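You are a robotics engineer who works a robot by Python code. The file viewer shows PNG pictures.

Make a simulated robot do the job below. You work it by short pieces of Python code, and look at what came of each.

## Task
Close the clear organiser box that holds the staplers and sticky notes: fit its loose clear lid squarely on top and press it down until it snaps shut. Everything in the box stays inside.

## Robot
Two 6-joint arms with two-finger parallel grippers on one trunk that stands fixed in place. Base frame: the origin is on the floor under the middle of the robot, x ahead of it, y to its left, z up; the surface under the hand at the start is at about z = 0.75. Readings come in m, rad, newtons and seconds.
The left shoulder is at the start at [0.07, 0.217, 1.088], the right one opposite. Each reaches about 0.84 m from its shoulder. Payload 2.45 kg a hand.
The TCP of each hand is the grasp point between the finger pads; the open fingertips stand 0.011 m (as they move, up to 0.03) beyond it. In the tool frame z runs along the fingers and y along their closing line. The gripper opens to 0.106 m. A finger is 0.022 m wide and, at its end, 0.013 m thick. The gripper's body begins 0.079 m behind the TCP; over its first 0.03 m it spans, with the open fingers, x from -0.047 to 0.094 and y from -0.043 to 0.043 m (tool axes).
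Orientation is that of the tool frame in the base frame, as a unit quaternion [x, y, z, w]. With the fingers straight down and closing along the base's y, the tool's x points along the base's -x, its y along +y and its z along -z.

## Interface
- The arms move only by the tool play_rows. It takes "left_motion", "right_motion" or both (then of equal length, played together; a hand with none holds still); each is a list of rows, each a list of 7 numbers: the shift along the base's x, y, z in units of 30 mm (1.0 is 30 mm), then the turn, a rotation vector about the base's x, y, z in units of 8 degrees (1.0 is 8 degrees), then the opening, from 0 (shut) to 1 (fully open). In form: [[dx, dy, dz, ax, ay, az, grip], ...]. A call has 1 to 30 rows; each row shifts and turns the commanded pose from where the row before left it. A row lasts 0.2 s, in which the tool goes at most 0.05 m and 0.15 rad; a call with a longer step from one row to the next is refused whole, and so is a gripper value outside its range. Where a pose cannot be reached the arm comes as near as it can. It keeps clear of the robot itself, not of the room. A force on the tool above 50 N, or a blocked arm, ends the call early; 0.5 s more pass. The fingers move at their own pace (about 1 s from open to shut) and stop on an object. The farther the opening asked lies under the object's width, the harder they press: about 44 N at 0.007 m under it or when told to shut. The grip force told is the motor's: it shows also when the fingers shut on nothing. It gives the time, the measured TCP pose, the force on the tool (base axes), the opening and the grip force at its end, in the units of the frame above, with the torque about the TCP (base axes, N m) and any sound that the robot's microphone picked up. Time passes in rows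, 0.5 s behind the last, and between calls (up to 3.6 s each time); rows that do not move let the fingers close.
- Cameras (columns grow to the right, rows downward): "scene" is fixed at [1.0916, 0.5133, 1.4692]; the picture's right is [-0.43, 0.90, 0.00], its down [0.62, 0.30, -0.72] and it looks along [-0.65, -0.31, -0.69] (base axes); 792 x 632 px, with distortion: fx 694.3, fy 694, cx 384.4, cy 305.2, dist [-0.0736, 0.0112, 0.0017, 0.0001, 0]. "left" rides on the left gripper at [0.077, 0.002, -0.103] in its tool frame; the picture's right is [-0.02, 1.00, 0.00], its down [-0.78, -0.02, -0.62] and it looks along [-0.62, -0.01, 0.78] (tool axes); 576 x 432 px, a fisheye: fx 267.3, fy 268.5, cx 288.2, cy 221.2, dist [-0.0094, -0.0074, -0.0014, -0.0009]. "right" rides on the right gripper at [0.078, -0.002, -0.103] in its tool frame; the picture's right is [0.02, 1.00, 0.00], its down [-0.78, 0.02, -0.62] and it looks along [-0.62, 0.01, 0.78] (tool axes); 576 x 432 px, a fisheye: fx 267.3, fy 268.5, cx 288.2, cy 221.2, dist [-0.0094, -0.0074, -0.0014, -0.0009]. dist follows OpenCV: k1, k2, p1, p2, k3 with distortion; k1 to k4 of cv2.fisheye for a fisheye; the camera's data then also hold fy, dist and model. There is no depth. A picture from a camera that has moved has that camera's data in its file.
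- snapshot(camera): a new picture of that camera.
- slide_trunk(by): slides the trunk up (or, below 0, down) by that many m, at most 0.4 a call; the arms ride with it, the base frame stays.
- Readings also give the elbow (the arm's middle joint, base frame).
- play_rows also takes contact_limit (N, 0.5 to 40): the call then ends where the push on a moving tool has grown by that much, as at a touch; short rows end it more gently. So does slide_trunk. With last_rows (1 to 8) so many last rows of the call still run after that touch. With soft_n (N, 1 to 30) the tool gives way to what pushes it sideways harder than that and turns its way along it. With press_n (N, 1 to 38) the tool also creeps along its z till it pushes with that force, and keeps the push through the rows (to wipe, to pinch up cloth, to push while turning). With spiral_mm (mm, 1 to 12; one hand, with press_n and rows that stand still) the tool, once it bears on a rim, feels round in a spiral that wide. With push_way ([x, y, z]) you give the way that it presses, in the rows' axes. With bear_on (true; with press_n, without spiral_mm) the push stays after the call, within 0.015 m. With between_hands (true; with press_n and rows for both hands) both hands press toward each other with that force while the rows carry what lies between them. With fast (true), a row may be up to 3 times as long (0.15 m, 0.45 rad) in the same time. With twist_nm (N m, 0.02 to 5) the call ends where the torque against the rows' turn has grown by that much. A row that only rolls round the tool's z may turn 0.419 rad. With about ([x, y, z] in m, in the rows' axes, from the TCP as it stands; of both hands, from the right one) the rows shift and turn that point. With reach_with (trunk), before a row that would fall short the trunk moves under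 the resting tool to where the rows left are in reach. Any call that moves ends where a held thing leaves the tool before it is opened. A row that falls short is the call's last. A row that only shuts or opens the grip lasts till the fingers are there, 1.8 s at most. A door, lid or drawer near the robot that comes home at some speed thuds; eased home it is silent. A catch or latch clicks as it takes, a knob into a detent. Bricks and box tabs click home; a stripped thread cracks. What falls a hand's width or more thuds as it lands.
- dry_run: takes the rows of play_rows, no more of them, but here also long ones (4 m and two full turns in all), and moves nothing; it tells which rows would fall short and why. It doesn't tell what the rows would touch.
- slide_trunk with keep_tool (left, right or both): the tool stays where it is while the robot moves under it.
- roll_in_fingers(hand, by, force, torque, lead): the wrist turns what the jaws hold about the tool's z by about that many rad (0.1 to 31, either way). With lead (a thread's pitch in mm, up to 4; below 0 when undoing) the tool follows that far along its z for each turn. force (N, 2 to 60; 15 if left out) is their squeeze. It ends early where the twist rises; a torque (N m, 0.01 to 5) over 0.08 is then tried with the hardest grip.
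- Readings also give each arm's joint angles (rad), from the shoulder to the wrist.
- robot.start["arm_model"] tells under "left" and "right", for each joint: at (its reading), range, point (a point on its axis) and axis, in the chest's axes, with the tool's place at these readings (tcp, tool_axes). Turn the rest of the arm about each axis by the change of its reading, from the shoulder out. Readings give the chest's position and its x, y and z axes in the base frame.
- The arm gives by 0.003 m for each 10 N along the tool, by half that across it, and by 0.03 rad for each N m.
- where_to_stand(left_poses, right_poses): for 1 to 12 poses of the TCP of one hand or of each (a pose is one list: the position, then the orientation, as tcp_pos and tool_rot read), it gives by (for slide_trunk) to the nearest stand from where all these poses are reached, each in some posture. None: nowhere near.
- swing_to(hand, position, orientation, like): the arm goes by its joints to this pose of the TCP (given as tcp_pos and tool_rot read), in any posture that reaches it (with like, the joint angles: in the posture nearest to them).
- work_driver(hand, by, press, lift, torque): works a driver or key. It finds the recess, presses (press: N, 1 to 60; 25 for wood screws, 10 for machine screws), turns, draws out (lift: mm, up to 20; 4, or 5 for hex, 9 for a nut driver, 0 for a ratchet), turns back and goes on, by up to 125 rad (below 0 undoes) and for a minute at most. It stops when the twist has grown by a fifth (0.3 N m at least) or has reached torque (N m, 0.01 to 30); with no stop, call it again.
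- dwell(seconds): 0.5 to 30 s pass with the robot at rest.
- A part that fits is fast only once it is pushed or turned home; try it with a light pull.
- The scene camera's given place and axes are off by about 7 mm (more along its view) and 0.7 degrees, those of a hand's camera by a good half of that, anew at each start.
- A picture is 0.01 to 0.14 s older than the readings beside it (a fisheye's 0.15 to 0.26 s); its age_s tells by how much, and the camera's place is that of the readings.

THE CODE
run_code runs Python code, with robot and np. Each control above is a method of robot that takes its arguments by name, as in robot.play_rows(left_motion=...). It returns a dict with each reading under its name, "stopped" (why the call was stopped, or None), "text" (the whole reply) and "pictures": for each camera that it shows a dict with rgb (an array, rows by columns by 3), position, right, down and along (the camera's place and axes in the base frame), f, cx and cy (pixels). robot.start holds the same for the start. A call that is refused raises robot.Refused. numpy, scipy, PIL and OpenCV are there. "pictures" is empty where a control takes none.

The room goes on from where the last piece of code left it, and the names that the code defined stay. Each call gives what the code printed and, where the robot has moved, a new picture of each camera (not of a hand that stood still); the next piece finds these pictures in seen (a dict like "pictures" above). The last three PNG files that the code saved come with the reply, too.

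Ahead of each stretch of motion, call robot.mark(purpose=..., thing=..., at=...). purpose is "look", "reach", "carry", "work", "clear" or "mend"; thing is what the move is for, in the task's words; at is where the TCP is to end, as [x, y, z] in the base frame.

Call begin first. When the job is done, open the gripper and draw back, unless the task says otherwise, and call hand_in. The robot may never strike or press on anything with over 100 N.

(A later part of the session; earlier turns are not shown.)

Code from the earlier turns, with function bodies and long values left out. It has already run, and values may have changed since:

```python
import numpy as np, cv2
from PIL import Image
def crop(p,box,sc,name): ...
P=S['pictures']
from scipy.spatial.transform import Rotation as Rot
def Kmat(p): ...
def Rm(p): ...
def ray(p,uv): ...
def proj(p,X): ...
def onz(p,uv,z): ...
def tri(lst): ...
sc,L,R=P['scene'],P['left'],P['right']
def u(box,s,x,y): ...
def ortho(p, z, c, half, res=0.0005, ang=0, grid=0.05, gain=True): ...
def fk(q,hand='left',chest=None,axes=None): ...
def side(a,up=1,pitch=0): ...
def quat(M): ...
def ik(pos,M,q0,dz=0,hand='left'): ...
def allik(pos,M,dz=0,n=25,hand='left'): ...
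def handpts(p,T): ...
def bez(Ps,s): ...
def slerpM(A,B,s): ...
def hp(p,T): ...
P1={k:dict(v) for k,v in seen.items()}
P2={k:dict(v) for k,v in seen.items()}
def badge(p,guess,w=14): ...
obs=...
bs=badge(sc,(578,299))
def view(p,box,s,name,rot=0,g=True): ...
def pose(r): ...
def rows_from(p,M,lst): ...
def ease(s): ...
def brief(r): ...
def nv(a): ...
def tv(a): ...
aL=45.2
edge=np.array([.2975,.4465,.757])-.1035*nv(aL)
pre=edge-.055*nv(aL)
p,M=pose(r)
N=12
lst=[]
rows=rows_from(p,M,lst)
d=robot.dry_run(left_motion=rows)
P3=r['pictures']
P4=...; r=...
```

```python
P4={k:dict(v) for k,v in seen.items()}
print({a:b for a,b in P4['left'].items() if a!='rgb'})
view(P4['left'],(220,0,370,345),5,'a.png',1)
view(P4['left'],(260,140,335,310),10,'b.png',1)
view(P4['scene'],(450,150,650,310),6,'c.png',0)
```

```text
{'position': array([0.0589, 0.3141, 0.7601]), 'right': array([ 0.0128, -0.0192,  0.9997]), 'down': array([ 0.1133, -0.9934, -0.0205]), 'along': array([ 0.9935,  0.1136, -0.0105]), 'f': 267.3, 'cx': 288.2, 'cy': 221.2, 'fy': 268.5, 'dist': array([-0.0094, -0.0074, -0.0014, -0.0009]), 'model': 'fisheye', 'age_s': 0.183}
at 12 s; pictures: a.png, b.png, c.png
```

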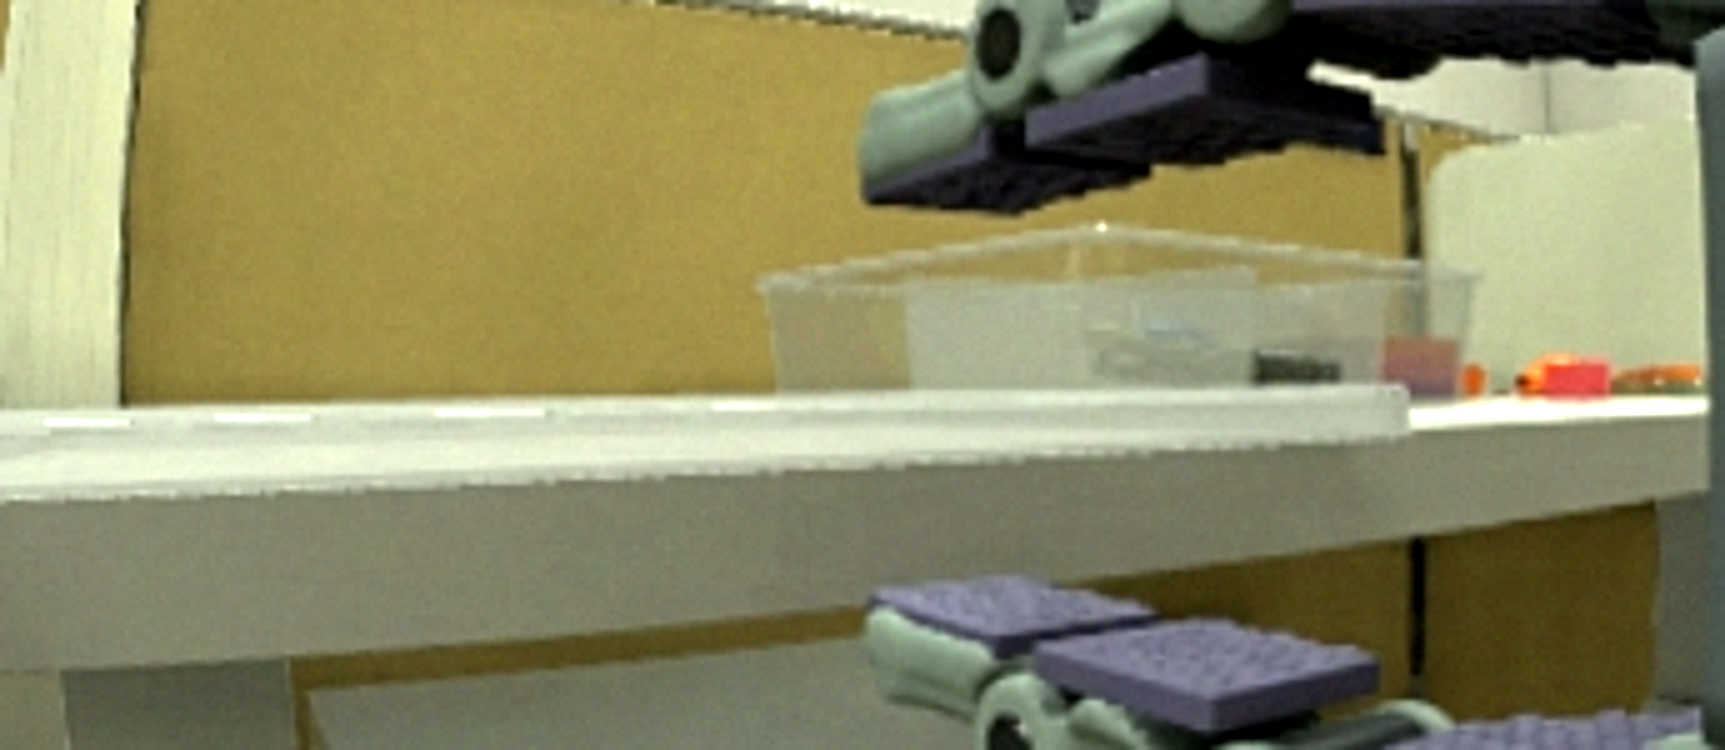

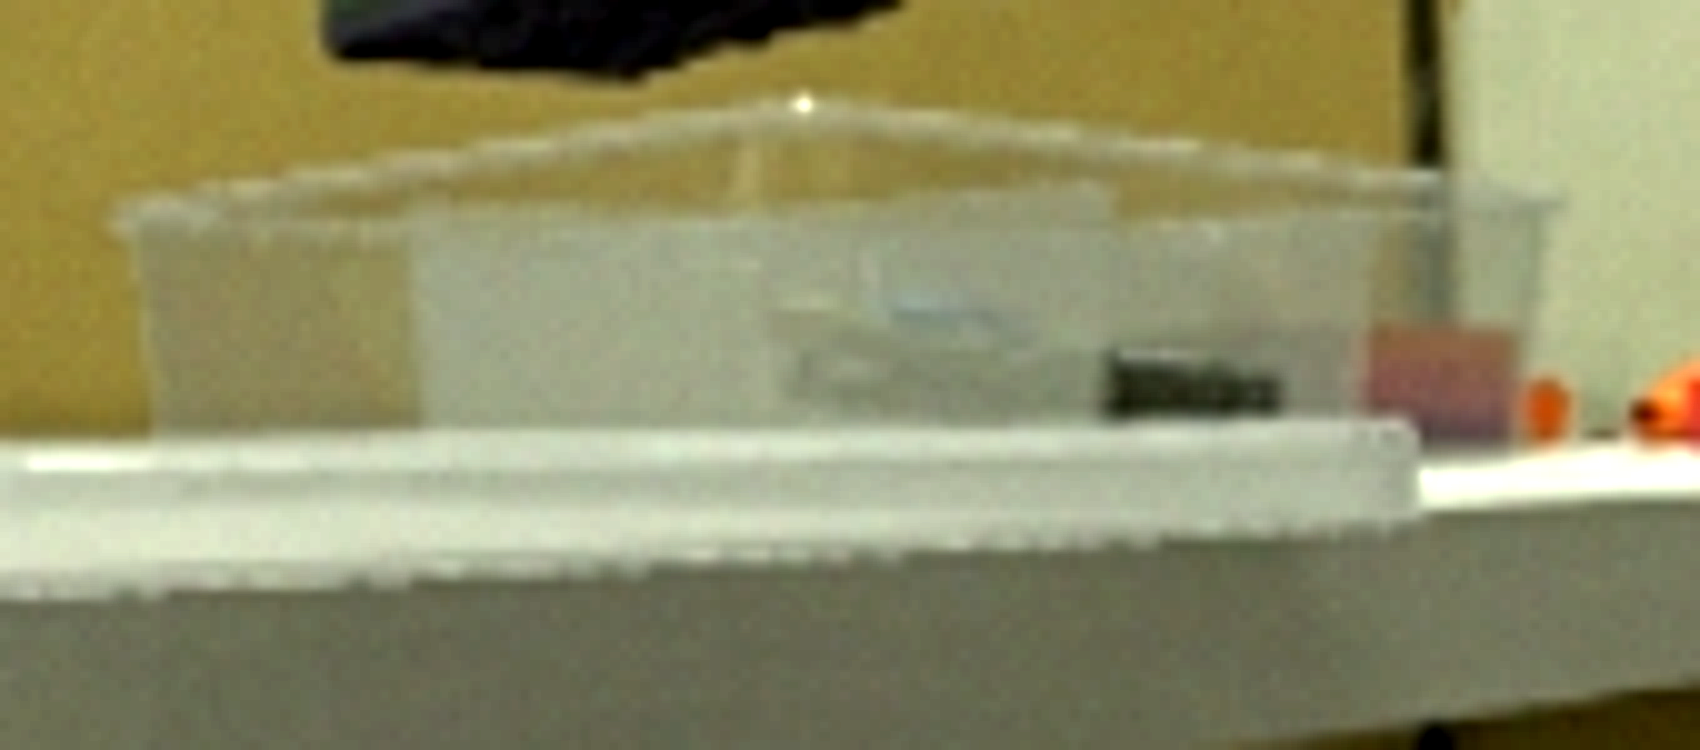

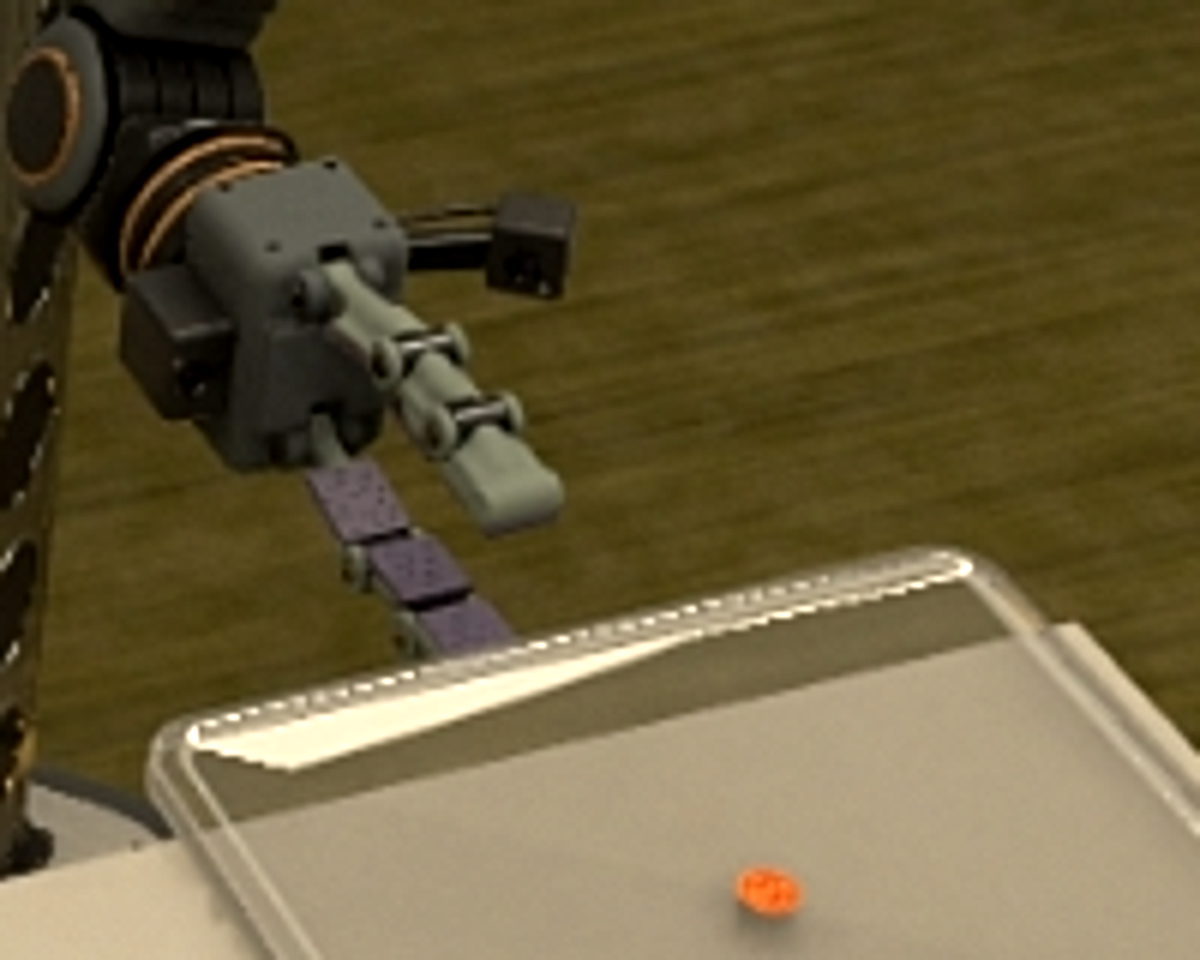

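```python
IM={'S':P4['scene'],'L0':P['left'],'L1':P1['left'],'L2':P2['left'],'L4':P4['left'],'R0':P['right'],'R1':P1['right']}
def blob(p,guess,w,score,th=.35):
    g=np.array(guess,float)
    for it in range(2):
        x0,y0=max(int(round(g[0]))-w,0),max(int(round(g[1]))-w,0)
        im=cv2.GaussianBlur(p['rgb'].astype('f4'),(0,0),.5)[y0:y0+2*w+1,x0:x0+2*w+1]
        s=score(im); lo=np.percentile(s,20); s=np.clip((s-lo)/(np.percentile(s,99)-lo),0,1); s=np.clip((s-th+.15)/.3,0,1)
        yy,xx=np.mgrid[:s.shape[0],:s.shape[1]]; g=np.array([x0+(s*xx).sum()/s.sum(),y0+(s*yy).sum()/s.sum()])
    return g
def tile(name_pts,w=22,s=8,fn='a.png',cols=6):
    T=[]
    for nm,k,uv in name_pts:
        p=IM[k]; x0,y0=int(round(uv[0]))-w,int(round(uv[1]))-w
        im=np.array(Image.fromarray(p['rgb']).crop((x0,y0,x0+2*w,y0+2*w)).resize((2*w*s,2*w*s),Image.BICUBIC))
        lo,hi=np.percentile(im,[.5,99.5]); im=np.clip((im.astype(float)-lo)/(hi-lo+1)*250,0,255).astype('u1')
        cv2.drawMarker(im,(int((uv[0]-x0+.5)*s),int((uv[1]-y0+.5)*s)),(0,255,255),cv2.MARKER_CROSS,12,1)
        cv2.putText(im,f'{nm} {k} {uv[0]:.1f},{uv[1]:.1f}',(3,14),0,.45,(255,255,0),1); T.append(im)
    while len(T)%cols: T.append(np.zeros_like(T[0]))
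    Image.fromarray(np.vstack([np.hstack(T[i:i+cols]) for i in range(0,len(T),cols)])).save(fn)
def gridview(p,box,s,name,step=10):
    im=np.array(Image.fromarray(p['rgb']).crop(box).resize((int((box[2]-box[0])*s),int((box[3]-box[1])*s)),Image.BICUBIC))
    lo,hi=np.percentile(im,[1,99.5]); im=np.clip((im.astype(float)-lo)/(hi-lo)*250,0,255).astype('u1')
    Image.fromarray(im).save(name)
gridview(IM['S'],(320,315,600,550),6,'a.png')
gridview(IM['L1'],(165,95,345,310),7,'b.png')
gridview(IM['R1'],(260,20,490,255),6,'c.png')
```

```text
at 12 s; pictures: a.png, b.png, c.png
```

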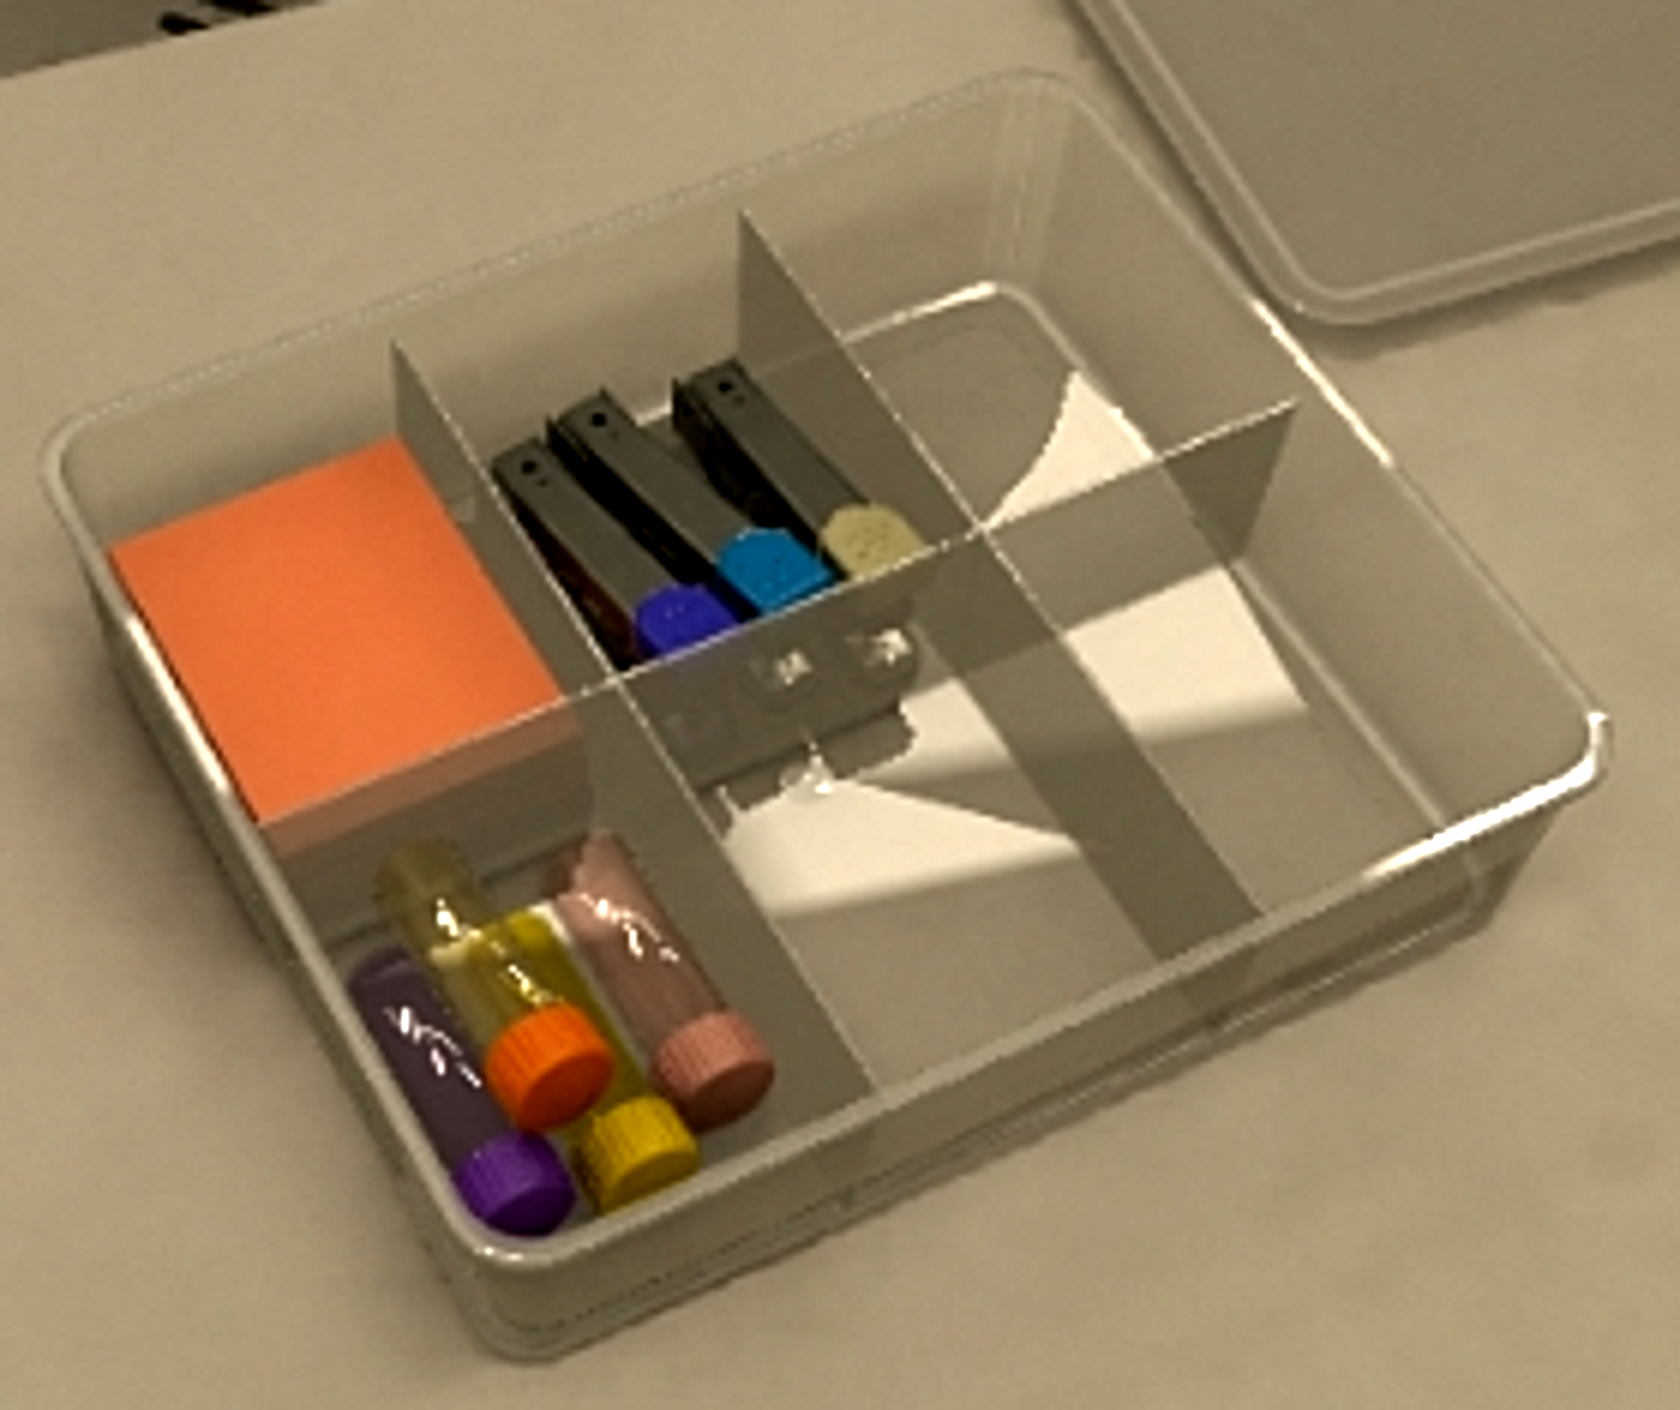

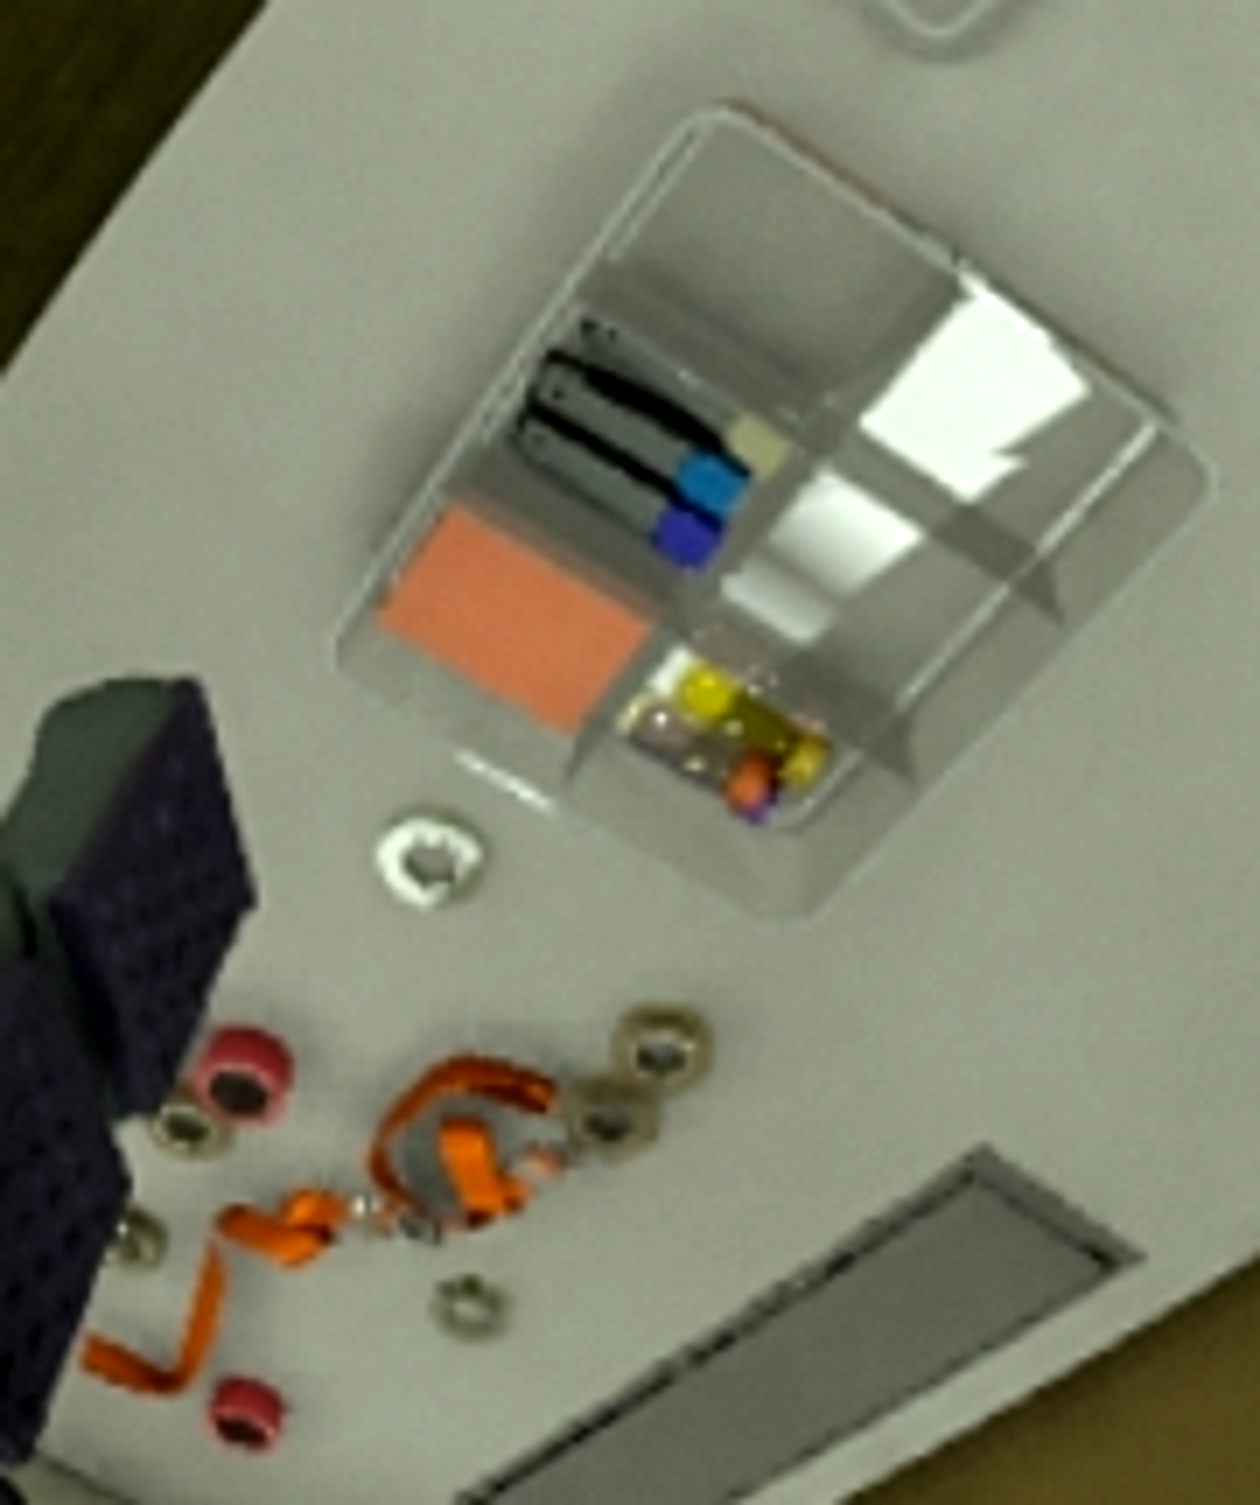

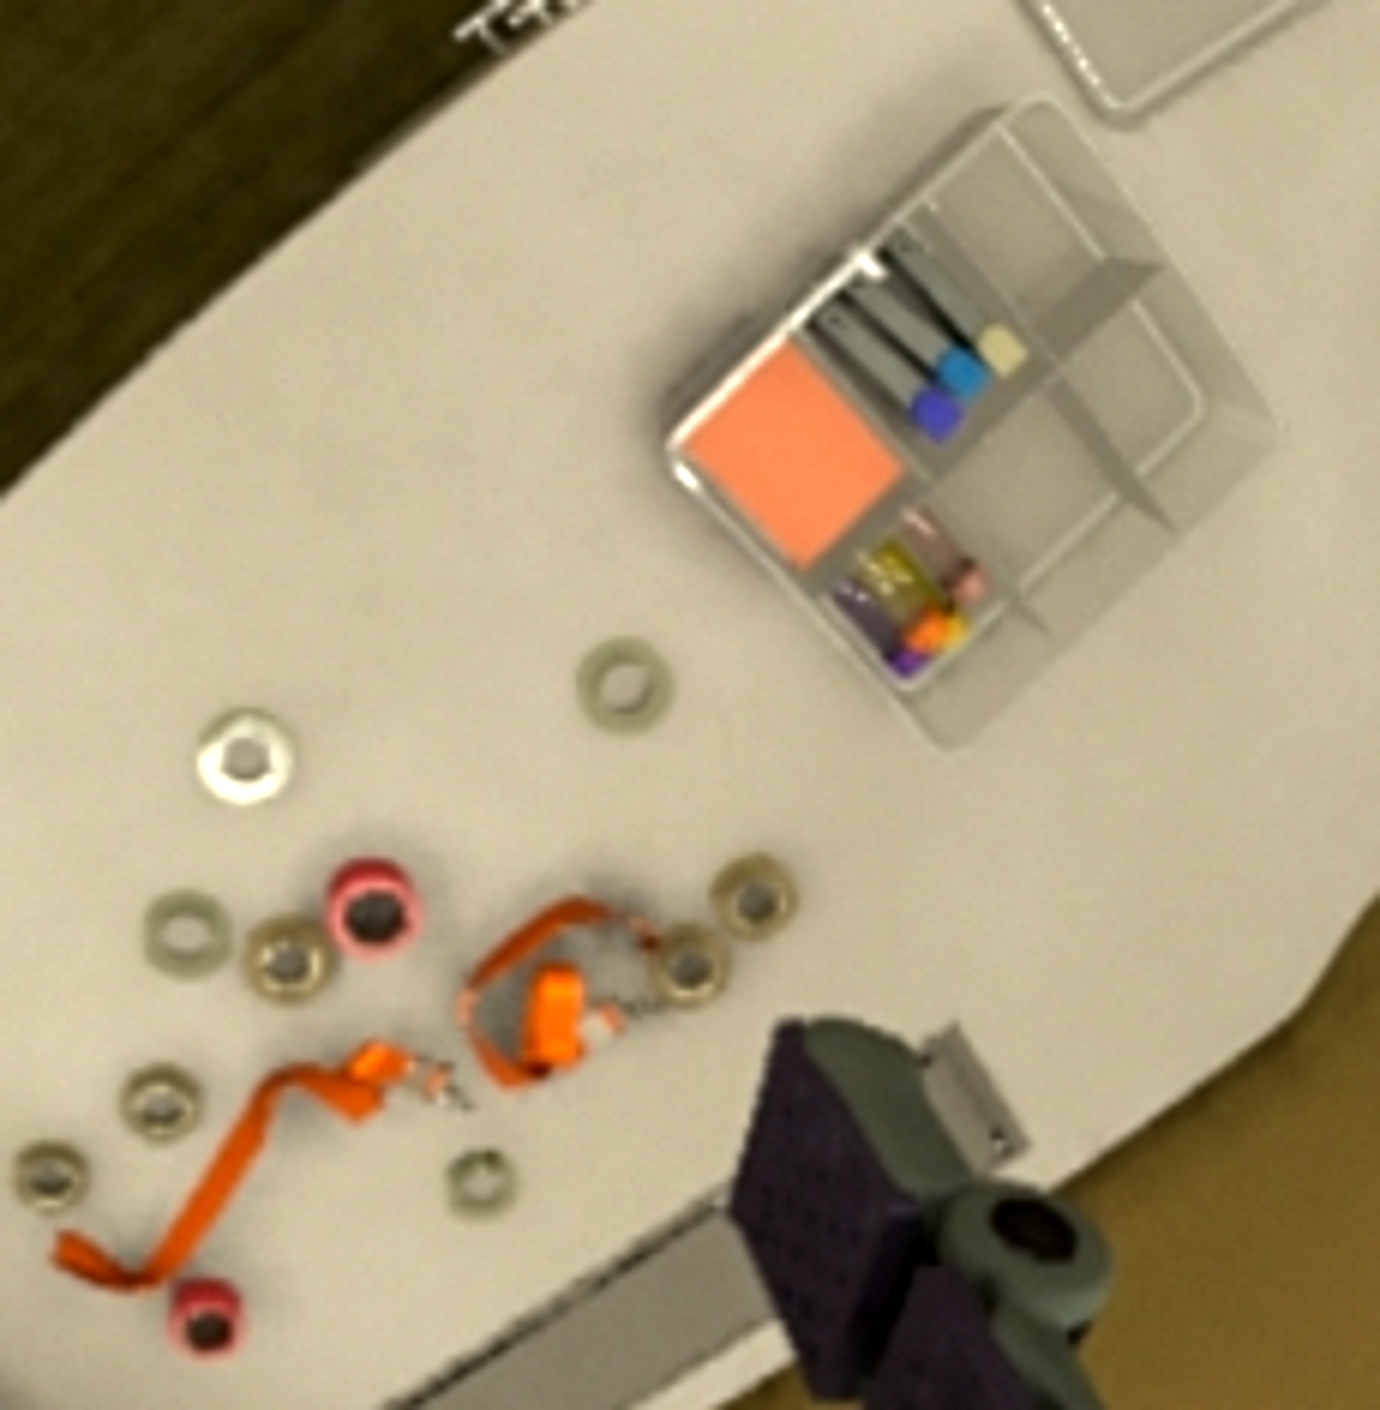

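```python
def ur(box,s,x,y):  # rot90 view
    W=(box[2]-box[0])*s; return u(box,s,W-1-y,x)
OB={}
def add(k,box,s,d,rot=False):
    for n,(x,y) in d.items(): OB.setdefault(n,{})[k]=np.array(ur(box,s,x,y) if rot else u(box,s,x,y))
add('S',(320,315),6,dict(dA=(743,209),dB=(393,341),dC=(1299,402),X1=(978,530),X2=(617,678),n1=(108,551),n2=(399,435),n3=(582,727),n4=(281,858)))
add('L1',(165,95),7,dict(n1=(376,619),n2=(452,503),n3=(653,626),n4=(570,736),fA=(1063,625),fB=(916,782),dD=(566,778),t1=(430,858),red=(240,1090),tB=(661,1053),tC=(610,1118)))
add('R1',(260,20),6,dict(n1=(682,443),n2=(790,340),n3=(905,466),n4=(803,570),dC=(1164,265),fA=(1178,532),fB=(1052,637),X1=(1052,372),t1=(625,686),t2=(246,758),red=(374,914),tB=(755,900),tC=(688,966),tD=(289,961)))
add('R0',(390,0),6,dict(n3=(423,781),n4=(285,920),dC=(766,522),fA=(738,878),fB=(586,1024),X1=(636,660),X2=(475,812)))
add('L0',(170,0),4,dict(fA=(636,1045),fB=(512,1148),dD=(237,1140),dC=(562,800),n1=(82,1013),n4=(243,1092),t1=(150,1143),tB=(325,1258)))
add('L2',(50,0,330,310),5,dict(fA=(966,113),fB=(1114,114),n4=(1366,246),t1=(1472,273)),True)
OB['badge']={'S':np.array(bs),'L0':np.array(obs[0][1]),'L1':np.array(obs[1][1]),'L2':np.array(obs[2][1])}
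OB['t1'].update(S=np.array((286,494.3)),R0=np.array((393.5,177.5)))
OB['t2'].update(S=np.array((142.5,466.5)),R0=np.array((306,193)))
OB['red'].update(S=np.array((142,533)),R0=np.array((334,225.5)))
OB['tB'].update(S=np.array((303.5,606.5)))
OB['tD'].update(S=np.array((96,547.5)),R0=np.array((315,236)))
tile([(n,k,uv) for n in OB for k,uv in OB[n].items()][:36],w=16,s=8,fn='a.png')
tile([(n,k,uv) for n in OB for k,uv in OB[n].items()][36:],w=16,s=8,fn='b.png')
```

```text
at 12 s; pictures: a.png, b.png
```

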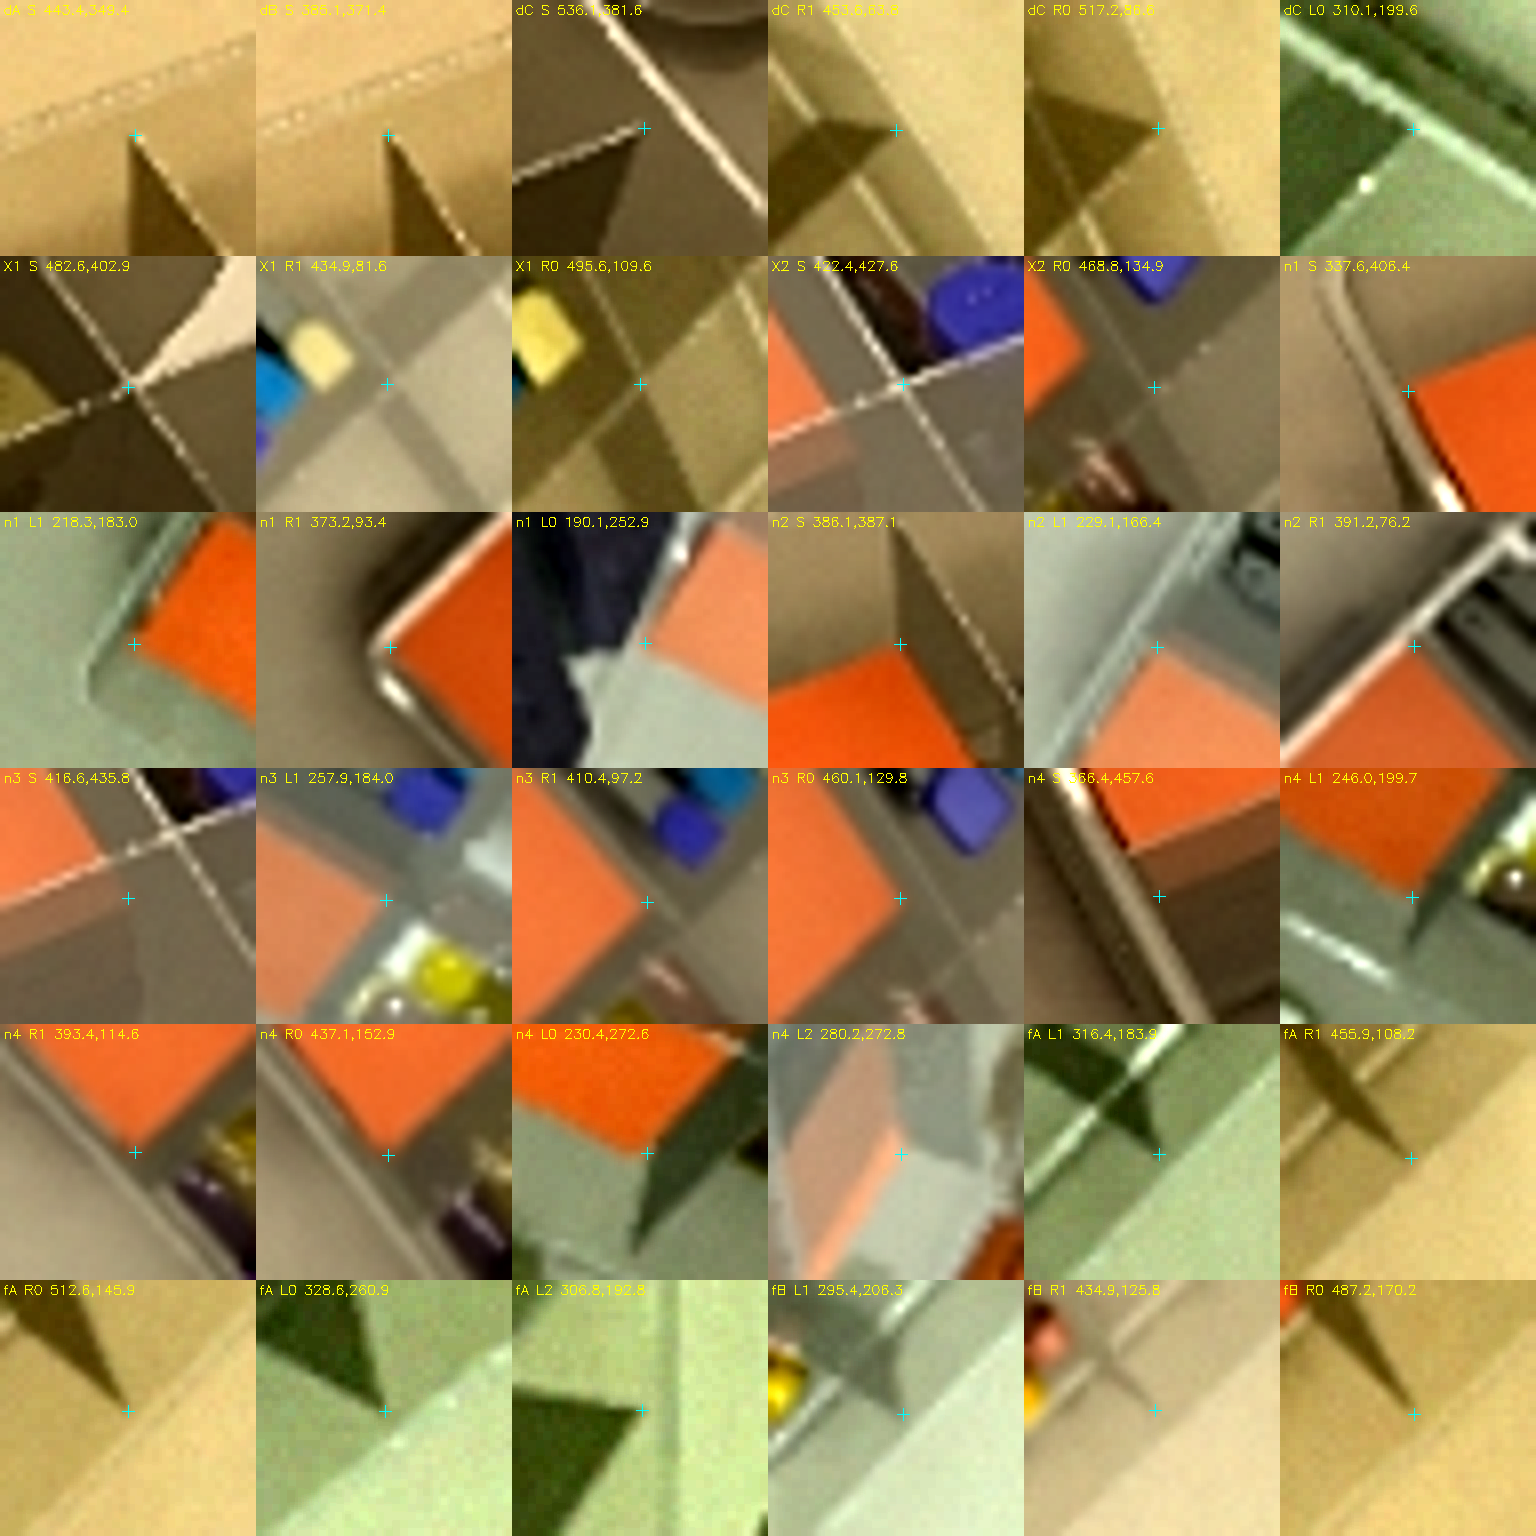

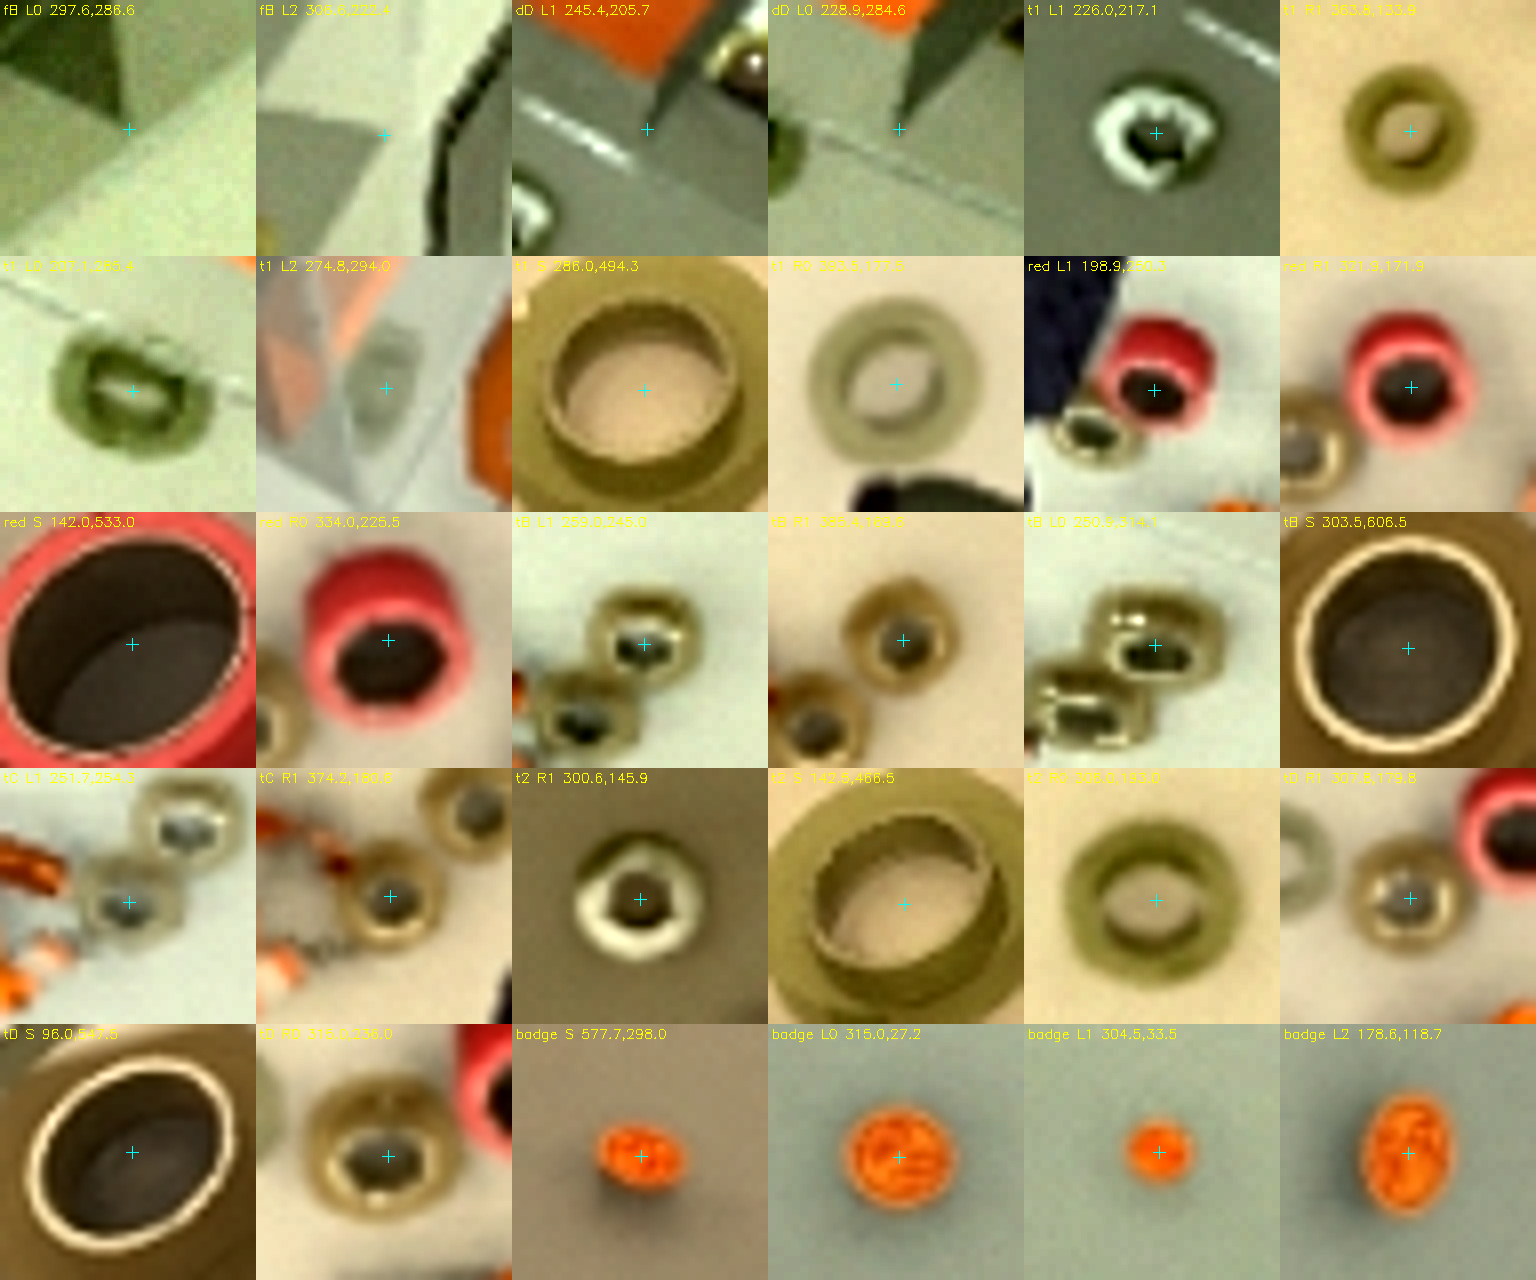

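```python
OB['red']['R0']=np.array((334.2,228)); OB['red']['S']=np.array((141.3,533.5)); OB['tB']['L0']=np.array((251.1,315.)); OB['tB']['L1']=np.array((259,245.5))
OB['tD']['R0']=np.array((314.3,237)); OB['t2']['R0']=np.array((305.5,193.2)); OB['n4']['L0']=np.array((229.5,272.9)); del OB['dC']['L0']
del OB['dA'],OB['dB']
def two(items,fn):
    T=[]
    for p,box,s in items:
        im=np.array(Image.fromarray(p['rgb']).crop(box).resize((int((box[2]-box[0])*s),int((box[3]-box[1])*s)),Image.BICUBIC))
        lo,hi=np.percentile(im,[.5,99.5]); T.append((np.clip((im.astype(float)-lo)/(hi-lo),0,1)**.75*250).astype('u1'))
    Image.fromarray(np.hstack(T)).save(fn)
two([(P2['scene'],(515,125,595,205),10),(P4['scene'],(490,195,570,275),10)],'a.png')
two([(P2['left'],(150,180,210,260),12),(P2['left'],(375,180,435,260),12)],'b.png')
two([(P4['left'],(210,165,270,245),12),(P4['left'],(315,165,375,245),12)],'c.png')
```

```text
at 12 s; pictures: a.png, b.png, c.png
```

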